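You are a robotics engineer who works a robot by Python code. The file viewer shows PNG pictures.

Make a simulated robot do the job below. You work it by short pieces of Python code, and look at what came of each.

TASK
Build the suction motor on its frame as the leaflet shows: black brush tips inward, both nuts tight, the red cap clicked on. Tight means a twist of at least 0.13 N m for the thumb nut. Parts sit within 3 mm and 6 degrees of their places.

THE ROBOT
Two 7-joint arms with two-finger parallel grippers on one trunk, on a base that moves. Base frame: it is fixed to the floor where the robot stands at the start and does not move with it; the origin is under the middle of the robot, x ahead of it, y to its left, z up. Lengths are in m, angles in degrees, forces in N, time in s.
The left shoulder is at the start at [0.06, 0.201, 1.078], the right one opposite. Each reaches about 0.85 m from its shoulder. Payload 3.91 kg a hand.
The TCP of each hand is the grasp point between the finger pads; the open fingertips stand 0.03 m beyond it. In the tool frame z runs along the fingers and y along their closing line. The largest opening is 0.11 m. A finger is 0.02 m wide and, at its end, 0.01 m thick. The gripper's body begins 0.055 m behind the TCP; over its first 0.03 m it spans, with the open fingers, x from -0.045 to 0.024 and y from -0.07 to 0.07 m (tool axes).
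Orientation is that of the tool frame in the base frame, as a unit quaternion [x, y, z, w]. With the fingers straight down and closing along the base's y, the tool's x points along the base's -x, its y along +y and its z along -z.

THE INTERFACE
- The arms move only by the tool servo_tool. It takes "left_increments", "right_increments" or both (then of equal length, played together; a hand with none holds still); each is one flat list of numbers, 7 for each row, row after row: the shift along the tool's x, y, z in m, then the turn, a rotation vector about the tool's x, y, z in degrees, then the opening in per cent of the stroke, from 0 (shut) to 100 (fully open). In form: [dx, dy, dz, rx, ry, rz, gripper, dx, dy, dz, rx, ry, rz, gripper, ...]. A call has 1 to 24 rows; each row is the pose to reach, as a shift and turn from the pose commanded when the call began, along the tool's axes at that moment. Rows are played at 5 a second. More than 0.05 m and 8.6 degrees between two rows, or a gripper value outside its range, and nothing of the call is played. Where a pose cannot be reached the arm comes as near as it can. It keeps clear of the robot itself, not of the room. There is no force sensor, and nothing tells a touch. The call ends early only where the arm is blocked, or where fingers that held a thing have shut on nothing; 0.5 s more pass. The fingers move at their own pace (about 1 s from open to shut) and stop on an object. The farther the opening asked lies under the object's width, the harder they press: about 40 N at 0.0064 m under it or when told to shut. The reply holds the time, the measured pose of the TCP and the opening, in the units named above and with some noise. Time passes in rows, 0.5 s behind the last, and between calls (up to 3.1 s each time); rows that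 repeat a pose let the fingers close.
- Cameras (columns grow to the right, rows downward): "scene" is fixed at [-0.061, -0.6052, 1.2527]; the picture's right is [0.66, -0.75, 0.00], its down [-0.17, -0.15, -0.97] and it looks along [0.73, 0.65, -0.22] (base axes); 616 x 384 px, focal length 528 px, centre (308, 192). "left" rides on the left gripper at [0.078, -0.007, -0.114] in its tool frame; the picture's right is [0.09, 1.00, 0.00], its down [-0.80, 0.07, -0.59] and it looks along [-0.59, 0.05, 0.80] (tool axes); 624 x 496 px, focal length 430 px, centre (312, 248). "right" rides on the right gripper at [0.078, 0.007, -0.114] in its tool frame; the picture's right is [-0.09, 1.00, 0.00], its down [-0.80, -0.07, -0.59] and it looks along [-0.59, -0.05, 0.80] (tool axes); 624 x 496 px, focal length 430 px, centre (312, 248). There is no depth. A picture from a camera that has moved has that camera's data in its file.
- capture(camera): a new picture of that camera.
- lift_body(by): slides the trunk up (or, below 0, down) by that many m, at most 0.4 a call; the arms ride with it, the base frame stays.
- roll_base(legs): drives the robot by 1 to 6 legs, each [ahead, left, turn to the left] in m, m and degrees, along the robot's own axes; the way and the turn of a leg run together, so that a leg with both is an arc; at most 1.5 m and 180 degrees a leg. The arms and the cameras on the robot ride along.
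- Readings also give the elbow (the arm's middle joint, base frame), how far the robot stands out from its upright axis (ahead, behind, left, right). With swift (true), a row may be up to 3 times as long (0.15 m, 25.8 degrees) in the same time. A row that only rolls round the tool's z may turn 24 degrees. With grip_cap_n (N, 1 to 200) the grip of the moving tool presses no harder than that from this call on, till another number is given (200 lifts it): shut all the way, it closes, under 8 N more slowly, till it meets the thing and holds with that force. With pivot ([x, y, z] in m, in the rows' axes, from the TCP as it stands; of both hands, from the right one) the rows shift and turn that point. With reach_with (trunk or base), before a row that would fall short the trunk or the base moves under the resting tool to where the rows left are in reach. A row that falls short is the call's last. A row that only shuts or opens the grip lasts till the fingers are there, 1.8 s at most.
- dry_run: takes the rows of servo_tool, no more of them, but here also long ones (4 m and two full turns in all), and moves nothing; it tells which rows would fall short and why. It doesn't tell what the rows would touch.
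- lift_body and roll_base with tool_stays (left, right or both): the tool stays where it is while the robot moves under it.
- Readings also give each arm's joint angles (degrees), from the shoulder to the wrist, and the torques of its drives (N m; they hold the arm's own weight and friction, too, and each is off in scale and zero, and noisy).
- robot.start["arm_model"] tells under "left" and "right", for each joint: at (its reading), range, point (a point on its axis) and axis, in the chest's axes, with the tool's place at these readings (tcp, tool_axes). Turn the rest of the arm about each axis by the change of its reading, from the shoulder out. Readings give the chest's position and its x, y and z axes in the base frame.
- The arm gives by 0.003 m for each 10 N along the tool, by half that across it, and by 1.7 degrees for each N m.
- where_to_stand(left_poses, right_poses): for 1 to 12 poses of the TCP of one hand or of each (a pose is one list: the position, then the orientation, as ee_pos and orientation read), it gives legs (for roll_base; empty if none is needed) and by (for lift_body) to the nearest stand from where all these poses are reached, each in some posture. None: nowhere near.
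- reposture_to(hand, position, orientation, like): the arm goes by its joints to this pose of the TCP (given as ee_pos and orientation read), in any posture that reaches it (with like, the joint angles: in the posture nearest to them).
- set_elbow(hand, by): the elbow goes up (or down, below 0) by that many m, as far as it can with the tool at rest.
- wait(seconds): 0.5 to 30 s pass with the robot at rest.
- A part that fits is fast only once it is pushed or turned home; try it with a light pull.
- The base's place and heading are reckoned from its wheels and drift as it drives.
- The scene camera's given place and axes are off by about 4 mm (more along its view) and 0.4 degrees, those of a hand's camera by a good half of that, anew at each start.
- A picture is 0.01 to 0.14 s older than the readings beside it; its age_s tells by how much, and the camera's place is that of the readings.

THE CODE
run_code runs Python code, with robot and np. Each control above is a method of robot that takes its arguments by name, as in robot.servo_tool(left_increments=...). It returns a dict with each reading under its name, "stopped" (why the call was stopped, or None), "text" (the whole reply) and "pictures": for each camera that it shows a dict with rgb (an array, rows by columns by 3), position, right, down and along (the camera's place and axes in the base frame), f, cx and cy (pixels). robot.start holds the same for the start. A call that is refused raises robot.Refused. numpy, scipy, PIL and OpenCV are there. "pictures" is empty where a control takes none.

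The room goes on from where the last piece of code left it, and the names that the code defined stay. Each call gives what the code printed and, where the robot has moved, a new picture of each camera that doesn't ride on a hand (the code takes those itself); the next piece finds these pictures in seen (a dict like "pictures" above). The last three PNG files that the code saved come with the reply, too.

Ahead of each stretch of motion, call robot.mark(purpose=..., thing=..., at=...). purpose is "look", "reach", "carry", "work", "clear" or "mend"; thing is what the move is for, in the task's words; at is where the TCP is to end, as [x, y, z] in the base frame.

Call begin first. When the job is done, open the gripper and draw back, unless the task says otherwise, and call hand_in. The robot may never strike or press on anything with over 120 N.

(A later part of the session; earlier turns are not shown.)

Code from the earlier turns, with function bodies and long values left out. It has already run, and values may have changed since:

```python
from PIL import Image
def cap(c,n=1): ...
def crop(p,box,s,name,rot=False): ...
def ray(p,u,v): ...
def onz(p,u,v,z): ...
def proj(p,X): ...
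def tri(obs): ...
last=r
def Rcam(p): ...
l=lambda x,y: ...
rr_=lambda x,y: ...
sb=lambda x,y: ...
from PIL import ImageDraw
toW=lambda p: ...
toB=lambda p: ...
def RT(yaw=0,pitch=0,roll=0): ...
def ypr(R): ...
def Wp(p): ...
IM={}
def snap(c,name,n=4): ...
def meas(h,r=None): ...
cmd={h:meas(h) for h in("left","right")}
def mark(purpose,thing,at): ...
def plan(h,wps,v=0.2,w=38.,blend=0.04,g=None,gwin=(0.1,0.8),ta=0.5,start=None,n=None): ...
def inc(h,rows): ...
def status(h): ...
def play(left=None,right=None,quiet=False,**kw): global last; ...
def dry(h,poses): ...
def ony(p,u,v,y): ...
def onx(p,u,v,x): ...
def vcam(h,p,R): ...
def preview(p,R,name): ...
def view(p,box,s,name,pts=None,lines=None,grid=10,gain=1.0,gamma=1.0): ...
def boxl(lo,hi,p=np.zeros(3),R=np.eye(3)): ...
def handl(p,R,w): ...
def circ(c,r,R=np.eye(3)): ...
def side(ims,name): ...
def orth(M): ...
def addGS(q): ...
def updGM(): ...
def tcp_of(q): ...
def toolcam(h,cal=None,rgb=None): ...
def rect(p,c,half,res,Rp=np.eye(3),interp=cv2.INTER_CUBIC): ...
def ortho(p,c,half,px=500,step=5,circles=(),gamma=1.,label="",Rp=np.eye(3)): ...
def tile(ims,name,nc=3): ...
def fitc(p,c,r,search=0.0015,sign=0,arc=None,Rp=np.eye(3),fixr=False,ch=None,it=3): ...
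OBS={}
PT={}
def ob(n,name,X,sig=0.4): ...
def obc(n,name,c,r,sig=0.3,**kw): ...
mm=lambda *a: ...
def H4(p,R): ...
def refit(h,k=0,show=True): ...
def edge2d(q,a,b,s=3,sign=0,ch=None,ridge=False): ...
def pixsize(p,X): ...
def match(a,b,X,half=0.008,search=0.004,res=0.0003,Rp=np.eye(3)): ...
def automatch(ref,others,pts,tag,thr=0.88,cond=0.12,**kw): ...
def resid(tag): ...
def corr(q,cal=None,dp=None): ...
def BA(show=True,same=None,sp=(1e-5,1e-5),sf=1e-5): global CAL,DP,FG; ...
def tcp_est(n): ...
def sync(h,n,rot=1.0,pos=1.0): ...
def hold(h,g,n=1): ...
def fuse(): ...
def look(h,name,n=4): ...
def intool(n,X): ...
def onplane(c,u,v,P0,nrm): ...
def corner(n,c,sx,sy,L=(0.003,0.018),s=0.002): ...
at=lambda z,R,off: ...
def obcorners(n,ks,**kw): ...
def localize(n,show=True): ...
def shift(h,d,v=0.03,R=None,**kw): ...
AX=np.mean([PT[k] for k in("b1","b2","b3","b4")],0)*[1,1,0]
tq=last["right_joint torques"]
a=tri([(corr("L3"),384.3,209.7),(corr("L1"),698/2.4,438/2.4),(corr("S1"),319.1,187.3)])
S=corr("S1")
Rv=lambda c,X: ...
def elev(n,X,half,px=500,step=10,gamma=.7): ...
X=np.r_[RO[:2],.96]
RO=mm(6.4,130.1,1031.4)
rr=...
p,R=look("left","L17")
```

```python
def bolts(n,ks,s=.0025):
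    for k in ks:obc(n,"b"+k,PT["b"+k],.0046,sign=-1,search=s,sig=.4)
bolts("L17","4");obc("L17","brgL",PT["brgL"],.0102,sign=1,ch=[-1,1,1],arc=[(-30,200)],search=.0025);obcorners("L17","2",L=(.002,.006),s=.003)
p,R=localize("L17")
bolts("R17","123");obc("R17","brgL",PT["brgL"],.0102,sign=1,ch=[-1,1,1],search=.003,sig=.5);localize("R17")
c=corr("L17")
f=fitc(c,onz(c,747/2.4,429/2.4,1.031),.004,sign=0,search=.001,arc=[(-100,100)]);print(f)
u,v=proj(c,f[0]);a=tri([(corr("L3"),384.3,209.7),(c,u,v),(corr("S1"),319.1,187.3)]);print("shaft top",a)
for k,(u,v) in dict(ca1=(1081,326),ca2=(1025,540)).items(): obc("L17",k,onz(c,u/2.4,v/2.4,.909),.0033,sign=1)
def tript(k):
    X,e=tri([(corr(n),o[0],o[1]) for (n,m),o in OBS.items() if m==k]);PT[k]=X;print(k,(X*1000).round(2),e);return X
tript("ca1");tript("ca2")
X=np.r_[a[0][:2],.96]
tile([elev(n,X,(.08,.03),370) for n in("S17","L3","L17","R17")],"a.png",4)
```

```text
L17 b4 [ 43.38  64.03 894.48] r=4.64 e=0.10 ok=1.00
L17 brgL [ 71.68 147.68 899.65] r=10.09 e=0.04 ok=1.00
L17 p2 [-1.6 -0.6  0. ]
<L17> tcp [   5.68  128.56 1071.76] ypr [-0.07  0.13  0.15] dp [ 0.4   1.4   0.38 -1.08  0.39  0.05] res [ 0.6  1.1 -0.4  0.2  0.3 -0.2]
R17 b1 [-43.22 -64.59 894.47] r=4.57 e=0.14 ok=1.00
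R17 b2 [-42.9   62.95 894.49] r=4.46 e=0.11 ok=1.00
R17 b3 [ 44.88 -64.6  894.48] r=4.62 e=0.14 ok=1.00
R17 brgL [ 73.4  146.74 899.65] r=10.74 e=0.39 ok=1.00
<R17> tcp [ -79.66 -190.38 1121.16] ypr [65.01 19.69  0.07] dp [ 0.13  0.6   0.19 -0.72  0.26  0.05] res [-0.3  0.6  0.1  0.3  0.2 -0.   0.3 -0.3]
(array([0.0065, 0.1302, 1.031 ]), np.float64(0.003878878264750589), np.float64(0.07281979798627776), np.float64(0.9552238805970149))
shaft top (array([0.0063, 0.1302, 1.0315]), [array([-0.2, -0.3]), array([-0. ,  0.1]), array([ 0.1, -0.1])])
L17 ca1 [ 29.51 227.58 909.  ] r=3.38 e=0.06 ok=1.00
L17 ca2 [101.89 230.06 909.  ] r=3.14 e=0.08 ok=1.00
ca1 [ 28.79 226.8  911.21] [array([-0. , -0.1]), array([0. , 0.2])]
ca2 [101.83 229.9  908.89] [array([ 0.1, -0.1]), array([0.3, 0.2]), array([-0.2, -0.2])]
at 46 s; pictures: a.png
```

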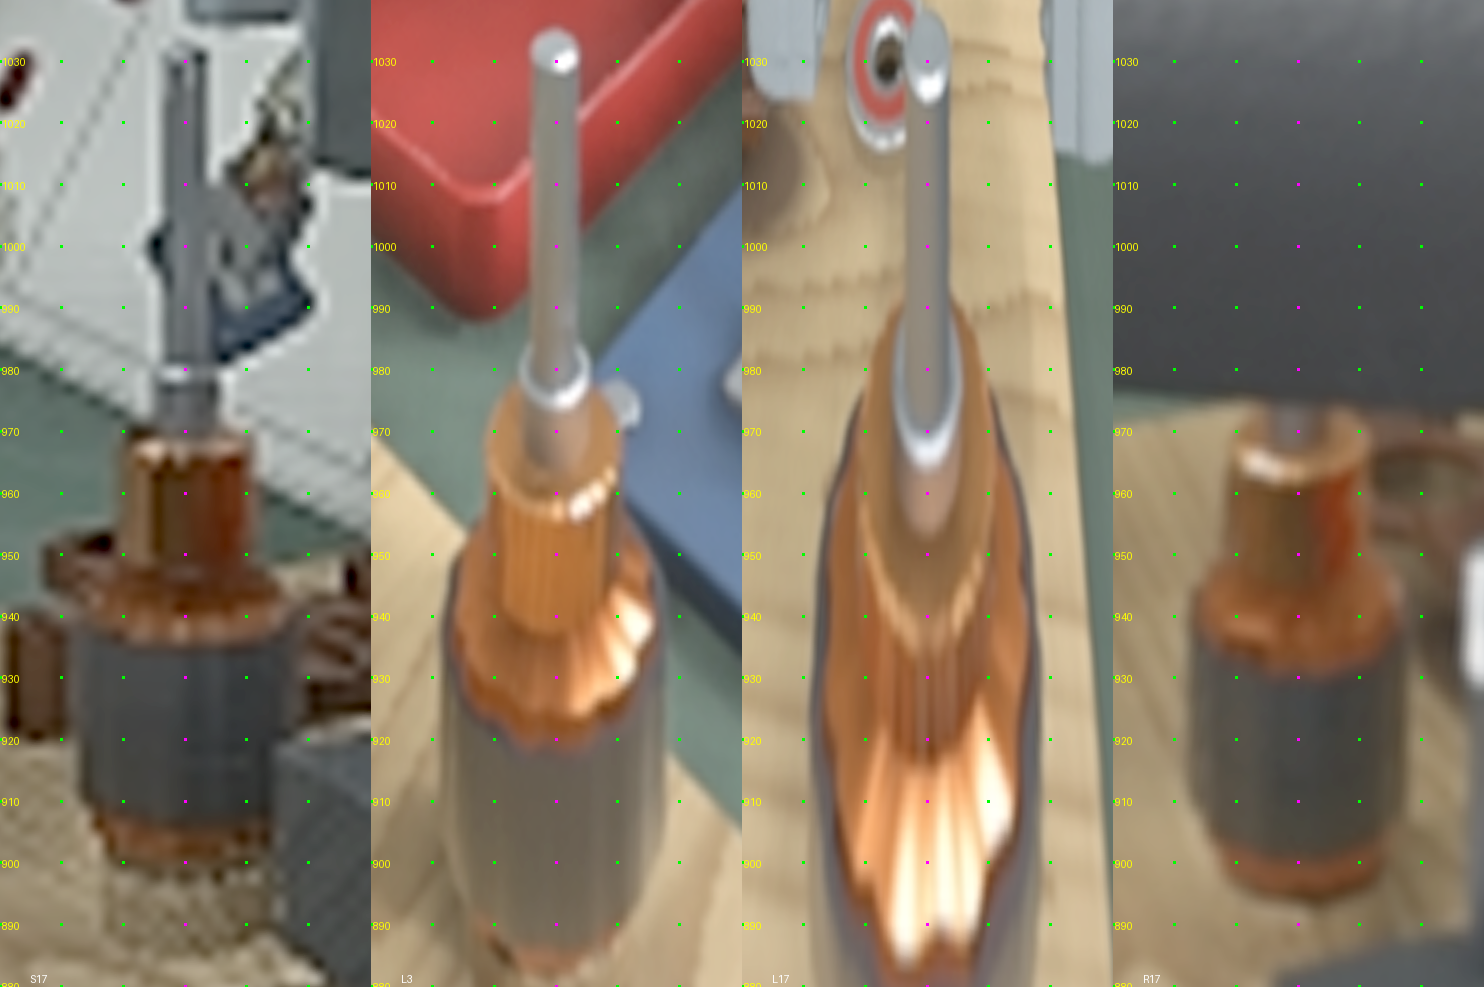

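```python
RO=mm(6.3,130.2,1031.3)
sync("left","L17")
play(left=plan("left",[(mm(6.3,130.2,1027),RT(0))],v=.07,ta=.4))
p,R=look("left","L18");c=corr("L18")
f=fitc(c,RO,.004,sign=0,search=.0018,arc=[(-100,100)]);m=intool("L18",f[0]);print(f,m*1000)
view(IM["L18"],(0,0,624,330),2,"a.png",grid=20,gamma=.8,pts=None)
if f[2]<.12 and abs(f[1]-.0039)<.0004 and abs(m[0])<.0015 and abs(m[1])<.0009:
    play(left=hold("left",0.0),grip_cap_n=50)
    p,R=look("left","L19")
    view(IM["L19"],(0,0,624,330),2,"b.png",grid=20,gamma=.8)
```

```text
t=47.5 left meas [   6.2106  131.9926 1025.4   ] ypr [-0.2   0.09  0.13] | err [-0.1  1.8 -1.6] [-0.2   0.09  0.13] w=32.0
   q [-20.0, 28.0, -3.4, 97.2, -20.1, 62.2, 26.9] tq [-3.25, -10.86, 1.84, -5.94, -0.11, -0.09, -0.02] stopped=None
[L18] tcp [   6.54  130.59 1025.86] ypr [-0.08  0.1   0.15] err [ 0.24  0.39 -1.14] [-0.08  0.1   0.15] w=32.0 cam-ee [-0.5  1.2  0.6]
(array([0.0058, 0.1309, 1.0313]), np.float64(0.00367032426492586), np.float64(0.017660507511731063), np.float64(1.0)) [ 0.7466  0.3411 -5.4438]
t=48.3 left meas [   6.3832  132.3802 1025.7   ] ypr [-0.09 -0.02  0.11] | err [ 0.1  2.2 -1.3] [-0.09 -0.02  0.11] w=6.7
   q [-19.9, 28.1, -3.5, 97.2, -20.0, 62.2, 26.9] tq [-3.36, -11.18, 1.95, -6.11, -0.05, -0.01, -0.06] stopped=None
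[L19] tcp [   6.04  130.08 1026.29] ypr [-0.1  -0.03  0.08] err [-0.26 -0.12 -0.71] [-0.1  -0.03  0.08] w=6.7 cam-ee [-1.6 -0.5  0.8]
at 48 s; pictures: scene, a.png, b.png
```

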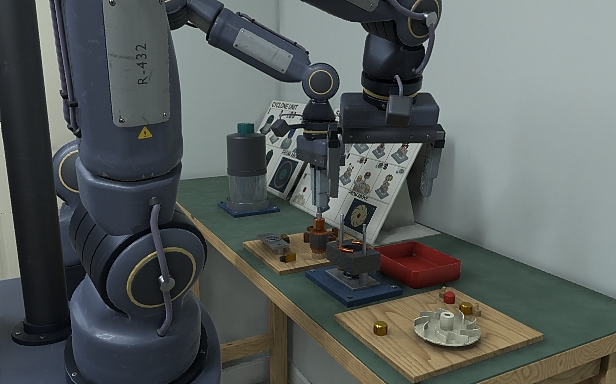

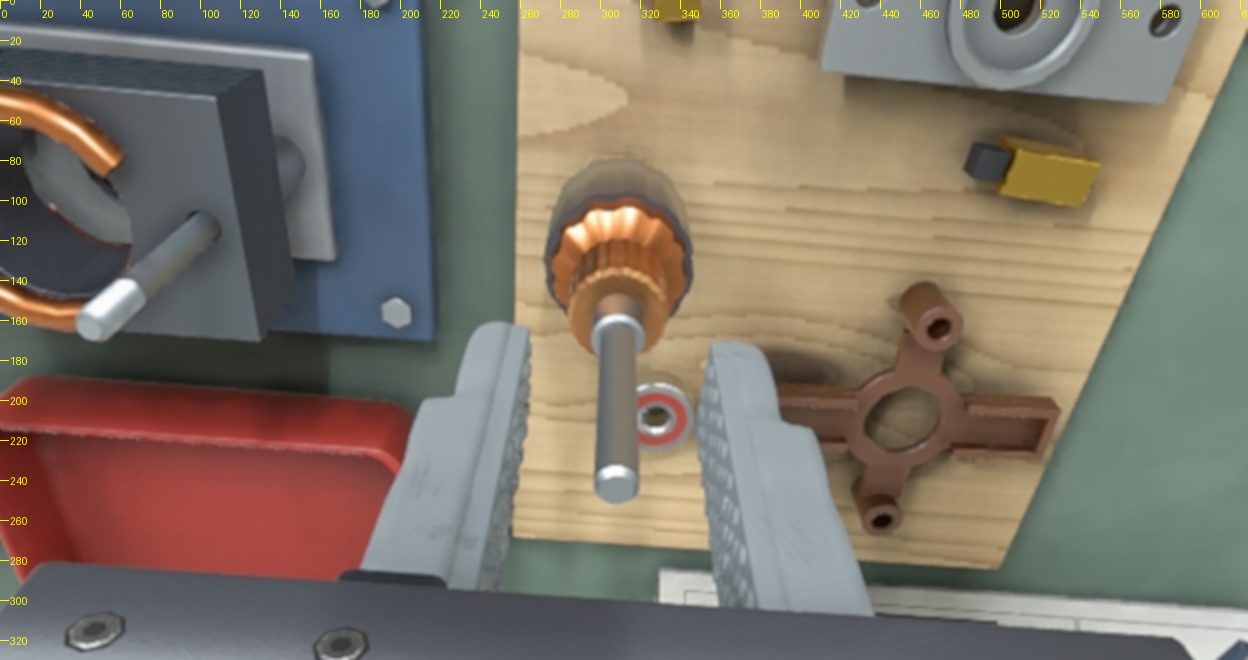

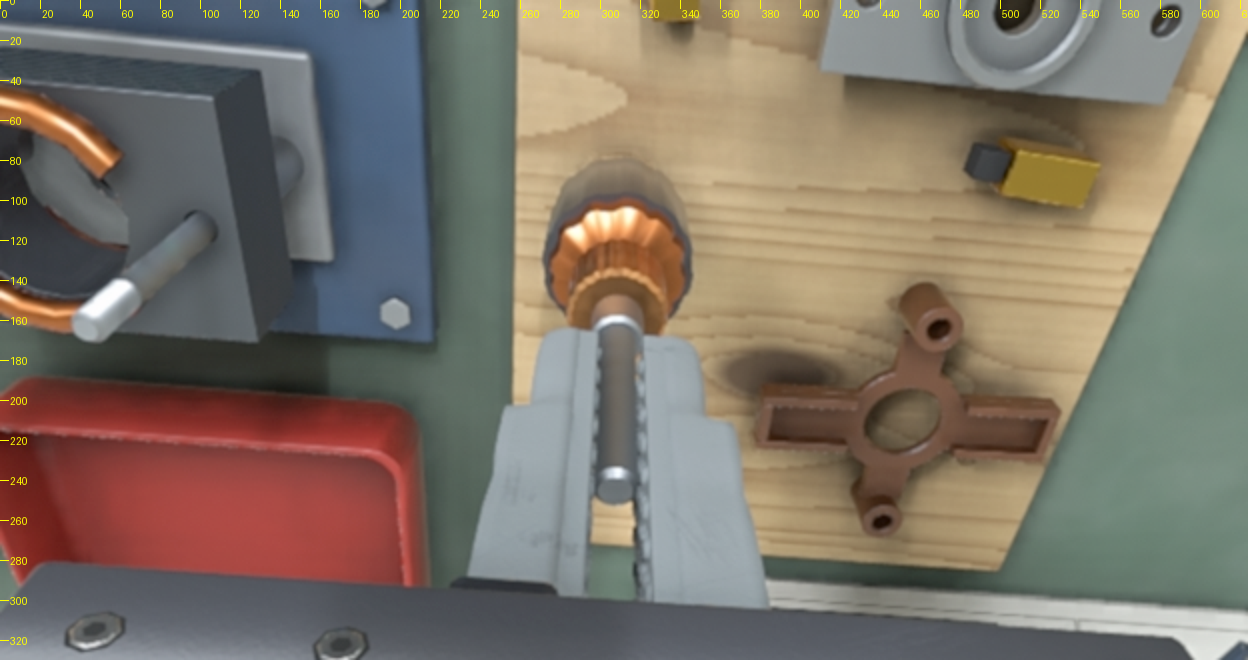

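```python
bolts("L19","4");obc("L19","ca1",PT["ca1"],.0033,sign=1);obc("L19","ca2",PT["ca2"],.0033,sign=1);obcorners("L19","2",L=(.002,.006),s=.003)
o=OBS.pop(("L19","ca1"));localize("L19");OBS[("L19","ca1")]=o;print(intool("L19",RO)*1000)
mark("carry","rotor",AX+mm(0,0,1036))
play(left=plan("left",[(mm(6.3,130.2,1050),None,.06),(mm(6,115,1162),None),(AX+mm(0,0,1162),None,.16),(AX+mm(0,0,1103),None,.1)],blend=[.005,.05,.018]))
look("left","L20");look("right","R20");snap("scene","S20")
bolts("R20","123");localize("R20")
view(IM["L20"],(0,0,624,330),2.4,"a.png",grid=20,gamma=.8)
tile([elev(n,AX+mm(0,0,1010),(.075,.04),500) for n in("S20","R20","L20")],"b.png",3)
```

```text
L19 b4 [ 44.34  64.38 894.48] r=4.62 e=0.11 ok=1.00
L19 ca1 [ 27.52 226.62 911.21] r=3.37 e=0.09 ok=1.00
L19 ca2 [101.09 230.13 908.89] r=3.20 e=0.12 ok=1.00
L19 p2 [-0.9 -0.4  0. ]
<L19> tcp [   7.04  130.21 1025.89] ypr [-0.1   0.    0.08] dp [ 0.06  0.51  0.91 -0.47 -0.09 -0.  ] res [ 0.6  1.3 -0.8 -0.3  0.4 -0.3]
[ 0.7425 -0.0071 -5.4053]
t=51.7 left meas [   3.0393    3.5232 1101.3   ] ypr [-0.09 -0.02  0.11] | err [ 1.6  2.8 -1.7] [-0.09 -0.02  0.11] w=6.7
   q [-34.0, 34.5, 1.1, 80.5, -17.5, 77.4, 40.3] tq [-4.2, -12.9, 2.35, -7.85, 0.0, 0.1, 0.0] stopped=None
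[L20] tcp [   2.35    1.19 1102.2 ] ypr [-0.11 -0.02  0.13] err [ 0.93  0.51 -0.8 ] [-0.11 -0.02  0.13] w=6.7 cam-ee [-2.  -0.5  1.2]
[R20] tcp [ -79.59 -191.24 1120.57] ypr [65.   19.65  0.07] err [ 0.41 -1.24  0.57] [ 0.   -0.35  0.07] w=109.6 cam-ee [-0.  -1.5  0.7]
R20 b1 [-43.12 -64.58 894.47] r=4.55 e=0.10 ok=1.00
R20 b2 [-43.11  62.97 894.49] r=4.62 e=0.09 ok=1.00
R20 b3 [ 44.92 -64.7  894.48] r=4.60 e=0.11 ok=1.00
<R20> tcp [ -79.45 -190.68 1121.04] ypr [65.   19.7   0.08] dp [ 0.15  0.59  0.2  -0.81  0.14  0.14] res [-0.   0.4 -0.3  0.4  0.5  0. ]
at 52 s; pictures: scene, a.png, b.png
```

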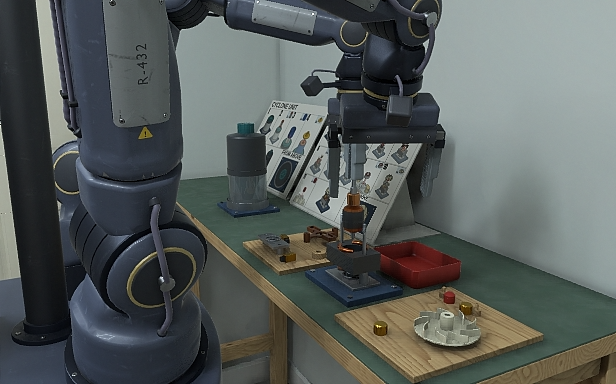

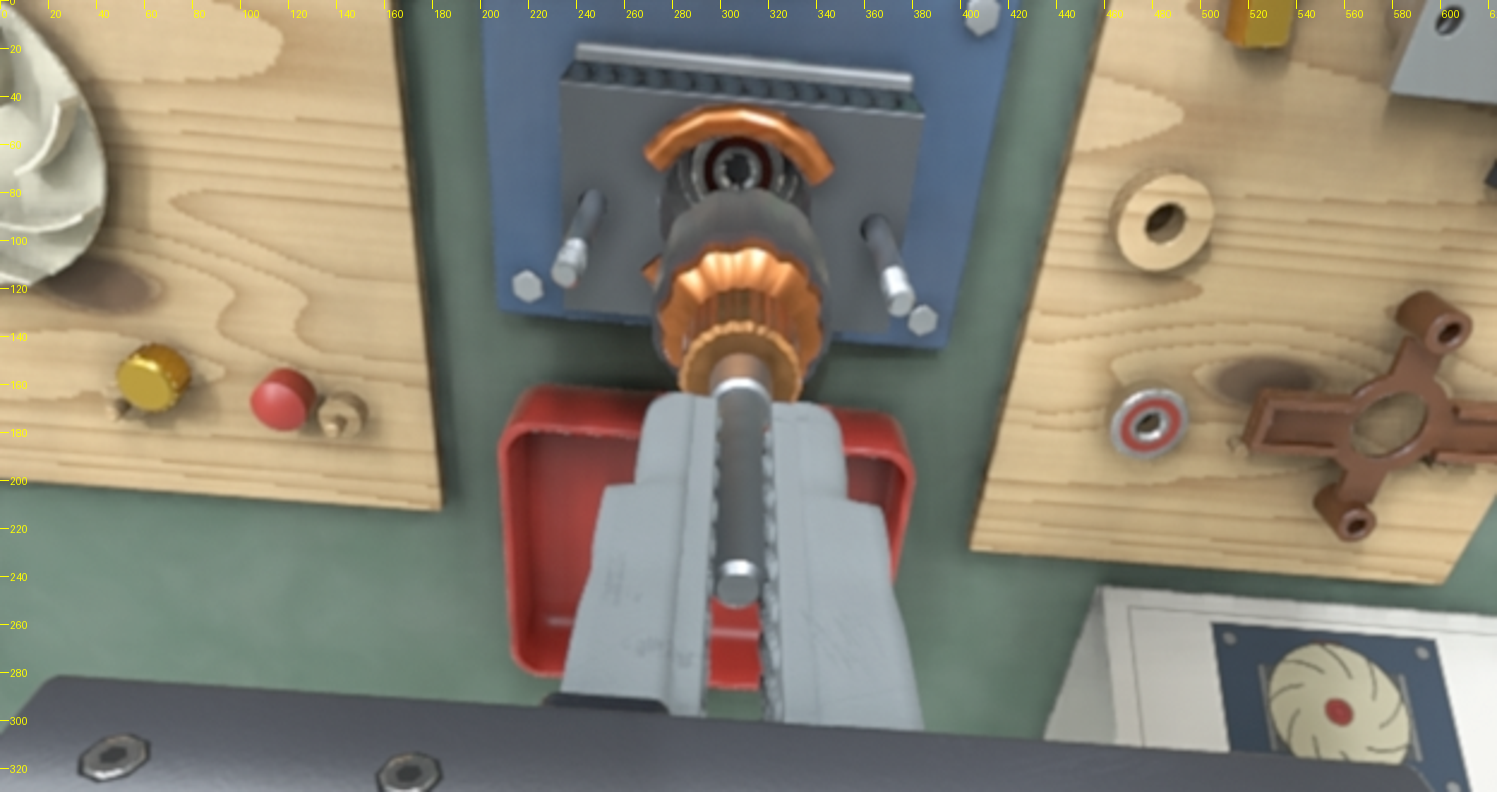

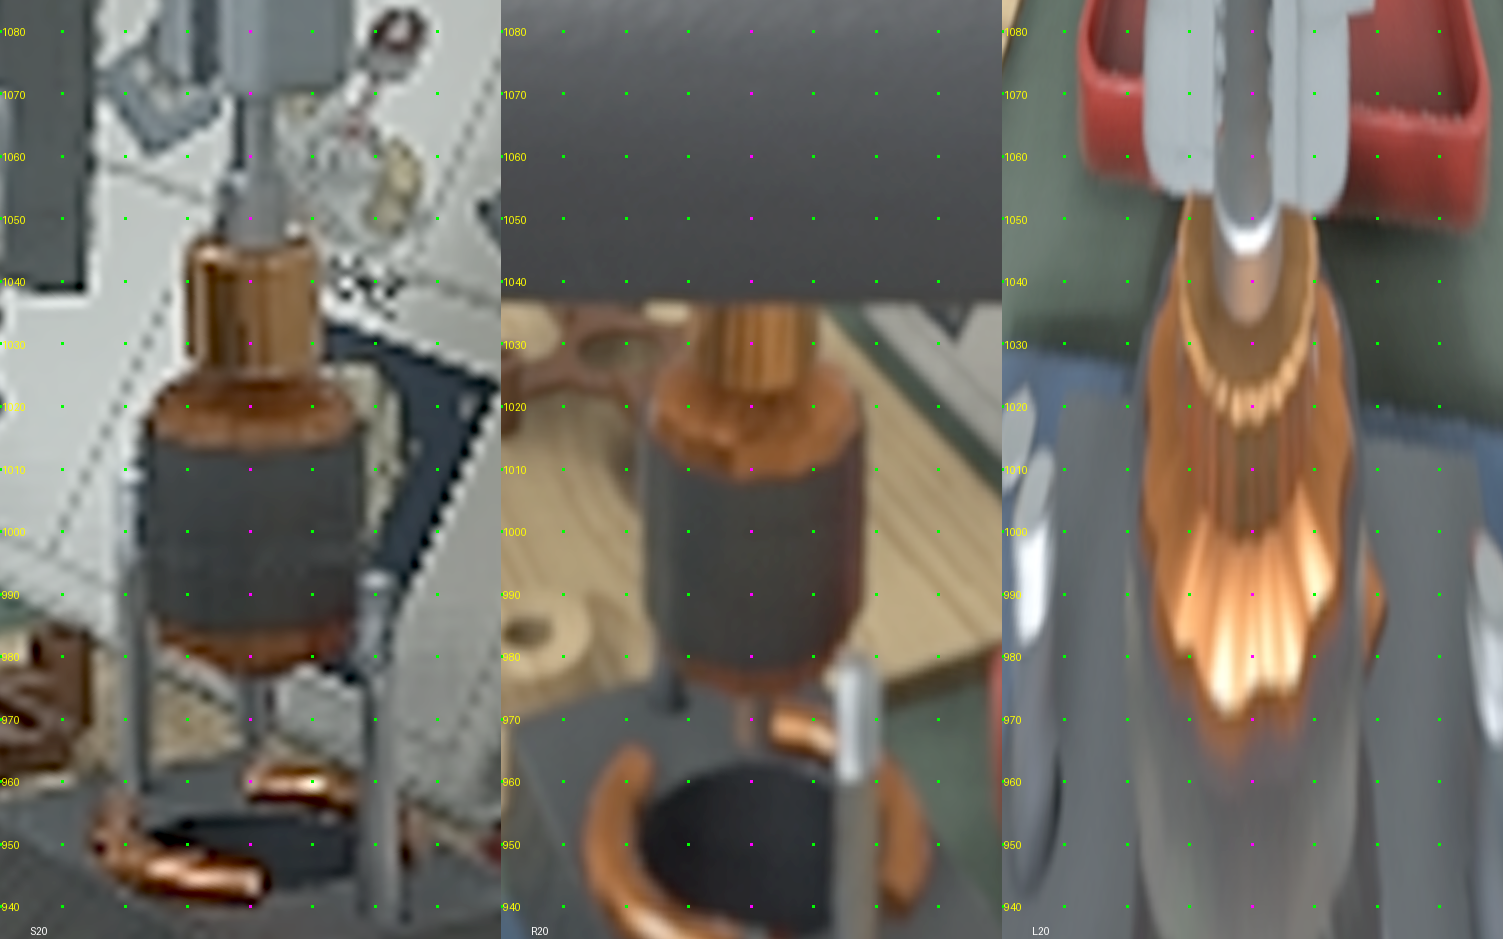

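```python
bolts("L20","34");obc("L20","brgL",PT["brgL"],.0102,sign=1,ch=[-1,1,1],search=.0025);obcorners("L20","12",L=(.001,.003),s=.0025)
p,R=localize("L20")
ax=p+R@mm(.6,0,100);print(ax*1000, fitc(corr("L20"),PT["brg1"],.0063,sign=-1,search=.0015))
sync("left","L20",rot=0)
off=mm(.5,-.15,0)
play(left=plan("left",[(AX+off+mm(0,0,1095),None),(AX+off+mm(0,0,1050),None),(AX+off+mm(0,0,1038),None,.02)],v=.05,blend=.004,ta=.4))
look("left","L21");look("right","R21");snap("scene","S21")
bolts("R21","123");localize("R21",0)
view(IM["L21"],(0,0,624,330),2,"a.png",grid=20,gamma=.8)
tile([elev(n,AX+mm(0,0,960),(.075,.05),600) for n in("S21","R21")],"b.png",3)
```

```text
L20 b3 [ 44.19 -63.61 894.48] r=4.64 e=0.09 ok=1.00
L20 b4 [ 44.43  64.49 894.48] r=4.58 e=0.12 ok=1.00
L20 brgL [ 72.64 148.37 899.65] r=10.07 e=0.05 ok=1.00
L20 p1 [-0.9 -0.3  0. ]
L20 p2 [-0.9 -0.6  0. ]
<L20> tcp [   3.16    1.37 1102.25] ypr [-0.13  0.02  0.13] dp [ 0.13  0.61  0.44 -0.67 -0.16  0.22] res [ 0.1  0.5  0.   0.4 -1.1 -0.1  0.2 -0.   1.3 -0.2]
[   2.5985    1.597  1002.253 ] (array([0.0011, 0.0004, 0.9078]), np.float64(0.006813224055941816), np.float64(0.03922877040359951), np.float64(0.6222222222222222))
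t=54.2 left meas [   0.066     2.0605 1037.9   ] ypr [-0.09  0.32  0.18] | err [-1.8  1.5 -0.1] [-0.09  0.32  0.18] w=6.7
   q [-32.7, 37.7, 0.2, 88.0, -18.7, 66.4, 41.7] tq [-4.29, -13.86, 2.09, -6.11, 0.12, 0.29, -0.03] stopped=None
[L21] tcp [   0.12    0.22 1037.89] ypr [-0.04  0.27  0.11] err [-1.8  -0.3  -0.11] [-0.04  0.27  0.11] w=6.7 cam-ee [-0.5  0.4 -0.5]
[R21] tcp [ -79.56 -191.37 1120.59] ypr [65.   19.66  0.08] err [ 0.44 -1.37  0.59] [ 0.   -0.34  0.08] w=109.6 cam-ee [-0.  -1.4  0.7]
R21 b1 [-43.11 -64.57 894.47] r=4.61 e=0.14 ok=1.00
R21 b2 [-43.08  62.88 894.49] r=4.54 e=0.12 ok=1.00
R21 b3 [ 44.95 -64.72 894.48] r=4.60 e=0.14 ok=1.00
at 54 s; pictures: scene, a.png, b.png
```

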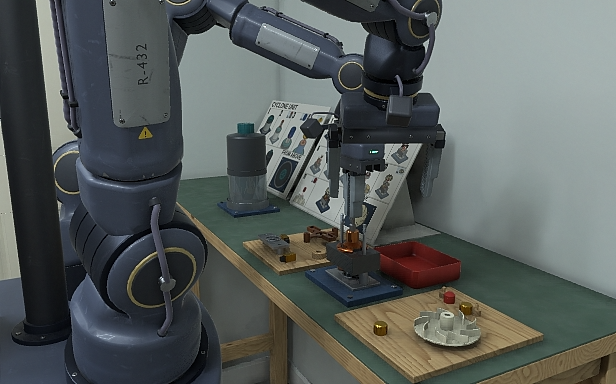

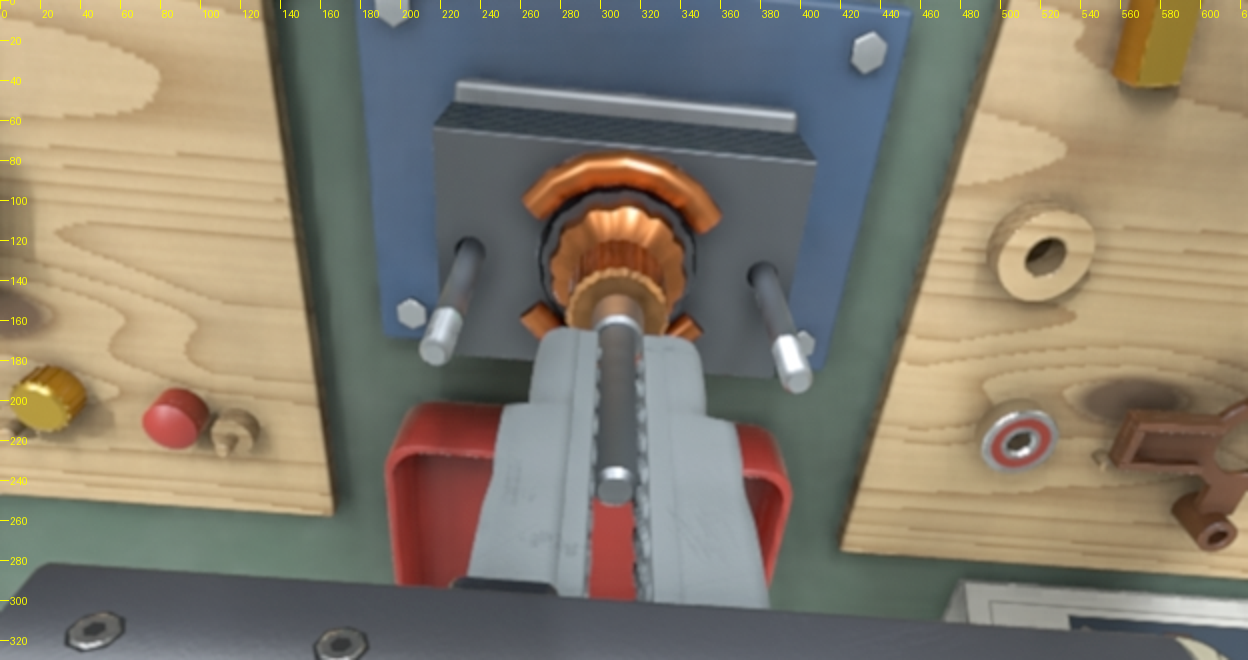

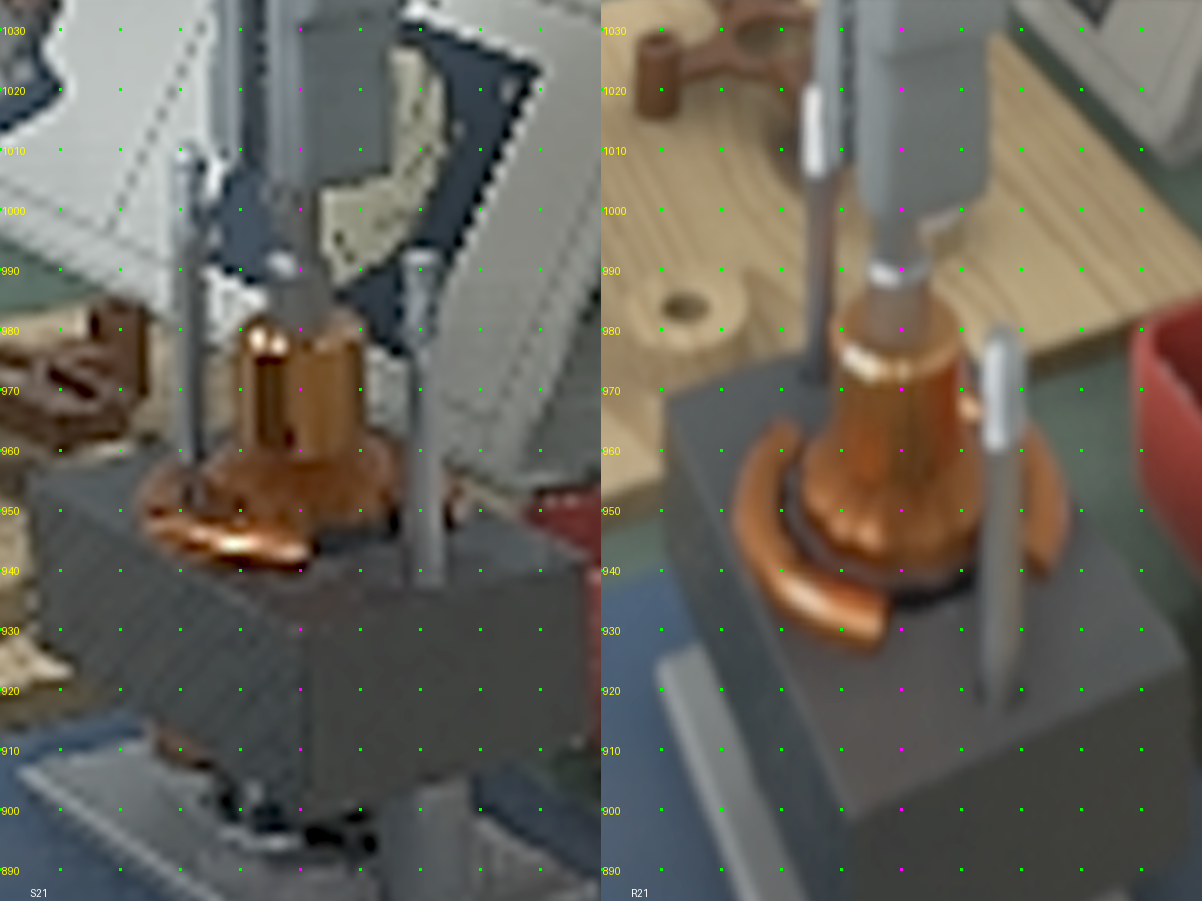

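```python
shift("left",mm(0.3,0,-4.5),v=.012)
look("left","L22")
bolts("L22","23");obc("L22","brgL",PT["brgL"],.0102,sign=1,ch=[-1,1,1],search=.0025);obcorners("L22","12",L=(.001,.003),s=.0025)
p,R=localize("L22")
for n in("L20","L18"):
    if n=="L18":
        bolts(n,"4");obcorners(n,"2",L=(.002,.006),s=.003);obc(n,"brgL",PT["brgL"],.0102,sign=1,ch=[-1,1,1],arc=[(-30,200)],search=.0025);localize(n)
    for k in("ca1","ca2"):obc(n,k,PT[k],.0033,sign=1)
tript("ca1");tript("ca2")
CA=(PT["ca1"]+PT["ca2"])/2
tile([ortho(corr("L19"),np.r_[CA[:2],.9055],(.05,.06),760,5,gamma=.7),ortho(corr("L20"),np.r_[CA[:2],.9055],(.05,.06),760,5,gamma=.7),ortho(corr("L3"),np.r_[CA[:2],.9055],(.05,.06),760,5,gamma=.7),elev("S21",np.r_[CA[:2],.90],(.04,.06),760)],"a.png",2)
```

```text
t=55.3 left meas [  -1.0043    1.2212 1033.    ] ypr [-0.09  0.2   0.15] | err [-3.2  0.7 -0.5] [-0.09  0.2   0.15] w=6.7
   q [-32.6, 38.1, 0.1, 88.2, -18.7, 65.9, 41.7] tq [-3.78, -13.05, 2.21, -6.9, 0.07, 0.08, -0.11] stopped=None
[L22] tcp [  -0.45    0.45 1033.49] ypr [-0.1   0.16  0.16] err [-2.66 -0.07 -0.01] [-0.1   0.16  0.16] w=6.7 cam-ee [0.5 2.3 0.4]
L22 b2 [-44.41  65.59 894.49] r=4.58 e=0.14 ok=1.00
L22 b3 [ 43.52 -62.42 894.48] r=4.65 e=0.10 ok=1.00
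L22 brgL [ 72.23 149.74 899.65] r=10.13 e=0.01 ok=0.91
L22 p1 [-1.5  0.9  0. ]
L22 p2 [-1.4  0.9  0. ]
<L22> tcp [   1.1    -0.36 1033.27] ypr [-0.14  0.2   0.1 ] dp [-0.78  0.95  1.06 -0.66 -1.16 -0.08] res [ 0.1  1.2 -0.2  0.9 -1.  -0.4  0.  -0.3  0.5 -0.6]
L20 ca1 [ 28.72 226.28 911.21] r=3.13 e=0.16 ok=1.00
L20 ca2 [101.8  230.2  908.89] r=2.99 e=0.09 ok=1.00
L18 b4 [ 44.62  65.54 894.48] r=4.59 e=0.11 ok=1.00
L18 p2 [-0.3  0.8  0. ]
L18 brgL [ 72.89 149.21 899.65] r=10.10 e=0.05 ok=1.00
<L18> tcp [   6.96  129.89 1026.23] ypr [-0.1   0.13  0.12] dp [-0.65  0.46 -0.08 -0.41 -0.6   0.01] res [ 0.3  1.1  0.  -1.  -0.7  0.2]
L18 ca1 [ 28.58 226.5  911.21] r=3.35 e=0.06 ok=1.00
L18 ca2 [102.13 230.18 908.89] r=3.20 e=0.09 ok=1.00
ca1 [ 29.08 227.05 910.19] [array([ 0. , -0.2]), array([-0.1,  0. ]), array([-0.1,  0.3]), array([0., 0.]), array([0.1, 0.1])]
ca2 [101.64 229.9  909.25] [array([ 0.2, -0.1]), array([0.3, 0.4]), array([-0. , -0.1]), array([-0.1,  0. ]), array([-0.1,  0. ]), array([-0.1, -0.3])]
at 55 s; pictures: scene, a.png
```

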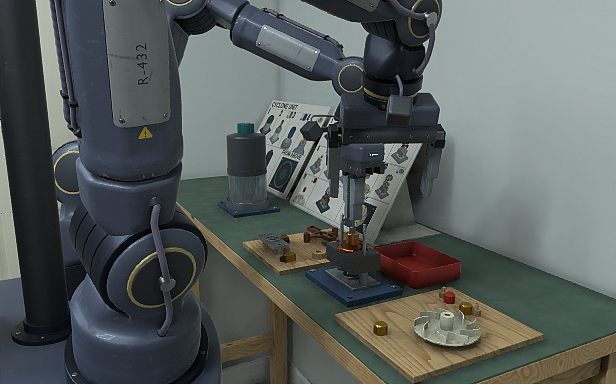

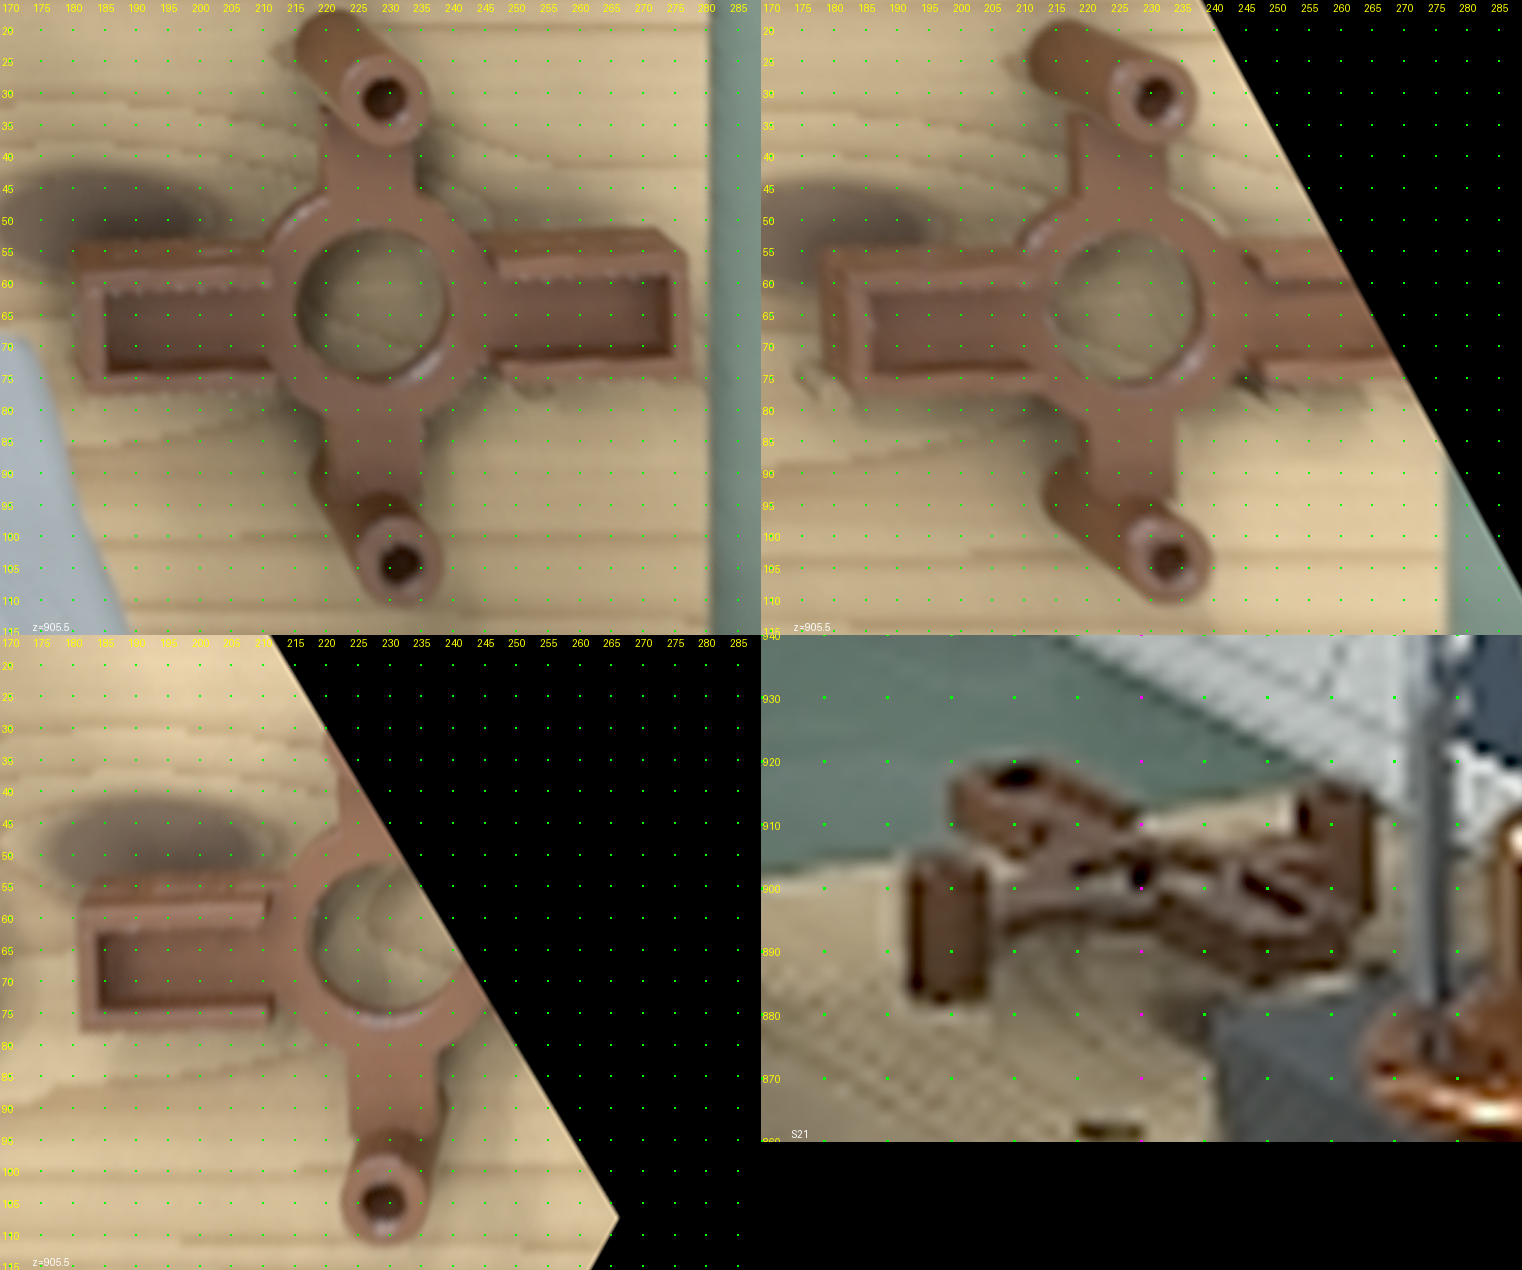

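```python
mark("work","rotor",cmd["left"][0]-mm(0,0,2))
shift("left",mm(0,0,-2.2),v=.012)
look("left","L23")
bolts("L23","23");obc("L23","brgL",PT["brgL"],.0102,sign=1,ch=[-1,1,1],search=.0025);obcorners("L23","12",L=(.001,.003),s=.0025)
p,R=localize("L23")
```

```text
t=56.1 left meas [   0.0726    1.2061 1033.8   ] ypr [-0.2   0.02 -0.11] | err [-2.1  0.7  2.5] [-0.2   0.02 -0.11] w=6.7
   q [-32.3, 38.3, 0.2, 87.8, -18.5, 66.1, 41.4] tq [-3.55, -10.71, 1.32, -5.71, -0.23, -0.13, 0.01] stopped=None
[L23] tcp [   0.68   -0.02 1033.9 ] ypr [-0.12 -0.07 -0.04] err [-1.53 -0.55  2.6 ] [-0.12 -0.07 -0.04] w=6.7 cam-ee [ 0.5  1.2 -0.3]
L23 b2 [-43.81  64.72 894.49] r=4.57 e=0.13 ok=1.00
L23 b3 [ 44.43 -63.61 894.48] r=4.65 e=0.14 ok=1.00
L23 brgL [ 72.93 149.02 899.65] r=10.13 e=0.04 ok=0.97
L23 p1 [-0.9 -0.1  0. ]
L23 p2 [-0.8  0.   0. ]
<L23> tcp [   1.75    0.01 1033.26] ypr [-0.15 -0.05 -0.06] dp [ 0.    0.43  1.14 -0.36 -0.48  0.23] res [ 0.2  1.2  0.4  0.4 -1.2 -0.3  0.  -0.1  0.6 -0.9]
at 56 s; pictures: scene
```

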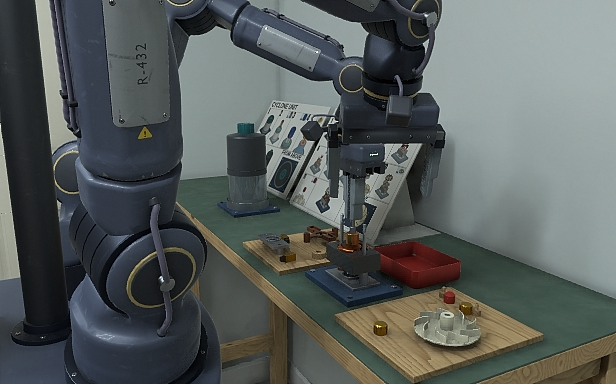

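```python
def release_go(h,g1,wps,g2=None,relief=0.002,nopen=4,gat=.35,**kw):
    p,R=cmd[h];p=p+[0,0,relief]
    rows=[(p,R,g1)]*nopen;pl=plan(h,wps,start=(p,R),**kw)
    return rows+[(a,b,g1 if (g2 is None or (i+1)/len(pl)<gat) else g2) for i,(a,b,_) in enumerate(pl)]
CA=mm(65.35,228.5,909.7);cyaw=2.2
mark("reach","brush carrier",CA+mm(0,0,21))
rows=release_go("left",.03,[(AX+mm(0,0,1098),None,.14),(mm(62,215,1085),RT(-65)),(CA+mm(0,0,55),RT(-90+cyaw),.16)],g2=.102,blend=[.018,.06],nopen=3)
print(len(rows));play(left=rows)
look("left","L24");look("right","R24");snap("scene","S24")
bolts("R24","123");localize("R24",0)
view(IM["L24"],(0,0,624,330),2.4,"a.png",grid=20,gamma=.8)
tile([elev(n,AX+mm(0,0,980),(.075,.05),600) for n in("S24","R24")],"b.png",3)
```

```text
20
t=60.6 left meas [ 61.6504 229.2181 963.6   ] ypr [-87.96   0.21  -0.29] | err [-3.7  0.7 -1.1] [-0.16  0.21 -0.29] w=102.2
   q [5.1, 36.2, 9.4, 89.3, -29.7, 59.7, -69.3] tq [-4.3, -14.63, 2.61, -5.55, -0.08, -0.02, -0.03] stopped=None
[L24] tcp [ 62.   226.97 963.62] ypr [-87.9    0.23  -0.3 ] err [-3.35 -1.53 -1.08] [-0.1   0.23 -0.3 ] w=102.2 cam-ee [ 0.  -0.7 -0.4]
[R24] tcp [ -79.73 -190.69 1120.78] ypr [65.01 19.64  0.06] err [ 0.27 -0.69  0.78] [ 0.01 -0.36  0.06] w=109.6 cam-ee [-0.  -1.3  0.6]
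R24 b1 [-43.37 -64.62 894.47] r=4.56 e=0.15 ok=1.00
R24 b2 [-42.91  63.01 894.49] r=4.47 e=0.19 ok=1.00
R24 b3 [ 44.75 -64.64 894.48] r=4.74 e=0.06 ok=1.00
at 61 s; pictures: scene, a.png, b.png
```

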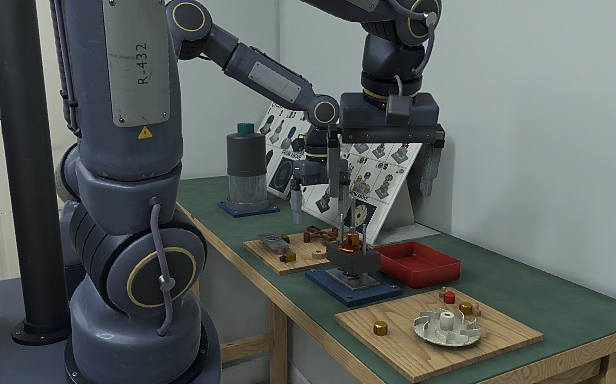

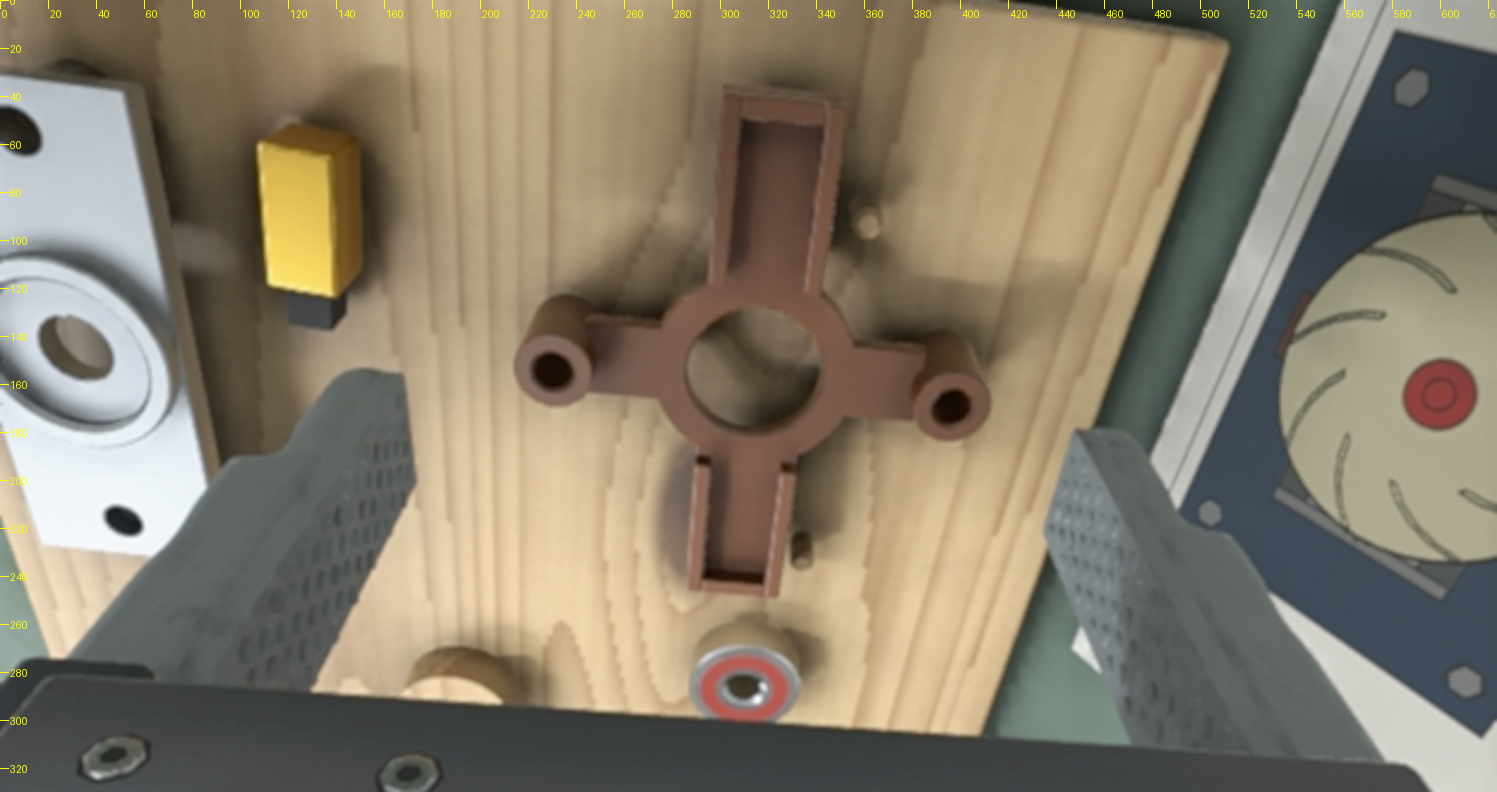

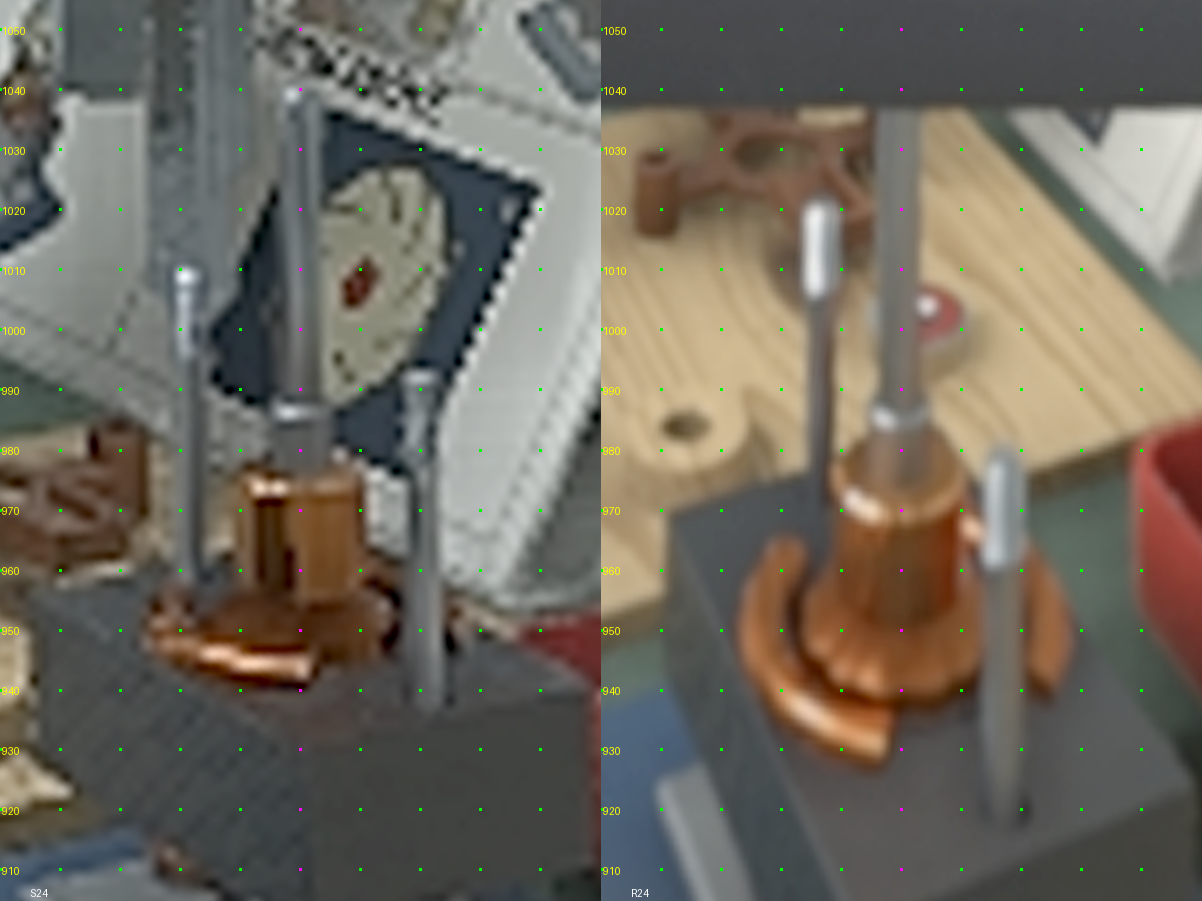

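```python
c=corr("L24")
for k,(u,v) in dict(ca1=(552,369),ca2=(951,406)).items(): obc("L24",k,onz(c,u/2.4,v/2.4,.9097),.0033,sign=1,search=.001)
obc("L24","brgL",onz(c,745/2.4,688/2.4,.8996),.0102,sign=1,ch=[-1,1,1],arc=[(-40,220)])
obc("L24","bk1",onz(c,123/2.4,521/2.4,.9097),.0033,sign=1,search=.001)
PT["ca1"]=CA+mm(-36,-1.38,0);PT["ca2"]=CA+mm(36,1.38,0)
p,R=localize("L24");c=corr("L24")
hs=[fitc(c,PT[k],.0033,sign=1,search=.001)[0] for k in("ca1","ca2")];d=hs[1]-hs[0];CA=(hs[0]+hs[1])/2;cyaw=np.degrees(np.arctan2(d[1],d[0]));print(CA,cyaw,np.linalg.norm(d))
sync("left","L24",rot=.7)
play(left=plan("left",[(CA+mm(0,0,45),RT(-90+cyaw)),(CA+mm(0,0,20),None)],v=.06,ta=.4,blend=.005))
p,R=look("left","L25");c=corr("L25")
hs=[fitc(c,PT[k],.0033,sign=1,search=.0022) for k in("ca1","ca2")]
for f in hs:print(f,intool("L25",f[0])*1000)
view(IM["L25"],(0,0,624,330),2,"a.png",grid=20,gamma=.8)
```

```text
L24 ca1 [ 28.41 226.25 909.7 ] r=3.76 e=0.04 ok=1.00
L24 ca2 [100.13 228.74 909.7 ] r=3.43 e=0.06 ok=1.00
L24 brgL [ 72.5  147.06 899.6 ] r=10.24 e=0.03 ok=1.00
L24 bk1 [-54.34 184.1  909.7 ] r=3.50 e=0.02 ok=1.00
<L24> tcp [ 63.07 228.02 963.86] ypr [-87.82   0.2   -0.32] dp [ 1.11 -0.5  -0.74  0.58  0.59 -1.16] res [-0.6  0.3  1.  -0.7  0.3 -1.3 -0.2  1.3]
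[0.0653 0.2285 0.9097] 2.0748011540918236 0.07186595467781678
t=62.0 left meas [ 64.3436 230.5733 928.7   ] ypr [-87.64   0.04   0.25] | err [-1.   2.1 -1. ] [0.28 0.04 0.25] w=102.2
   q [5.7, 39.6, 8.1, 90.5, -31.6, 54.4, -68.1] tq [-4.8, -14.5, 2.63, -5.51, -0.13, -0.06, -0.02] stopped=None
[L25] tcp [ 64.61 228.74 929.45] ypr [-87.71  -0.04   0.26] err [-0.73  0.28 -0.25] [ 0.22 -0.04  0.26] w=102.2 cam-ee [-0.2  0.1  0.9]
(array([0.0278, 0.2267, 0.9097]), np.float64(0.0038579606144219705), np.float64(0.04519085369050573), np.float64(1.0)) [ -0.5387 -36.9443  19.5793]
(array([0.0996, 0.2295, 0.9097]), np.float64(0.0034214204893924364), np.float64(0.05911441276838336), np.float64(1.0)) [-0.6115 34.9467 19.9066]
at 62 s; pictures: scene, a.png
```

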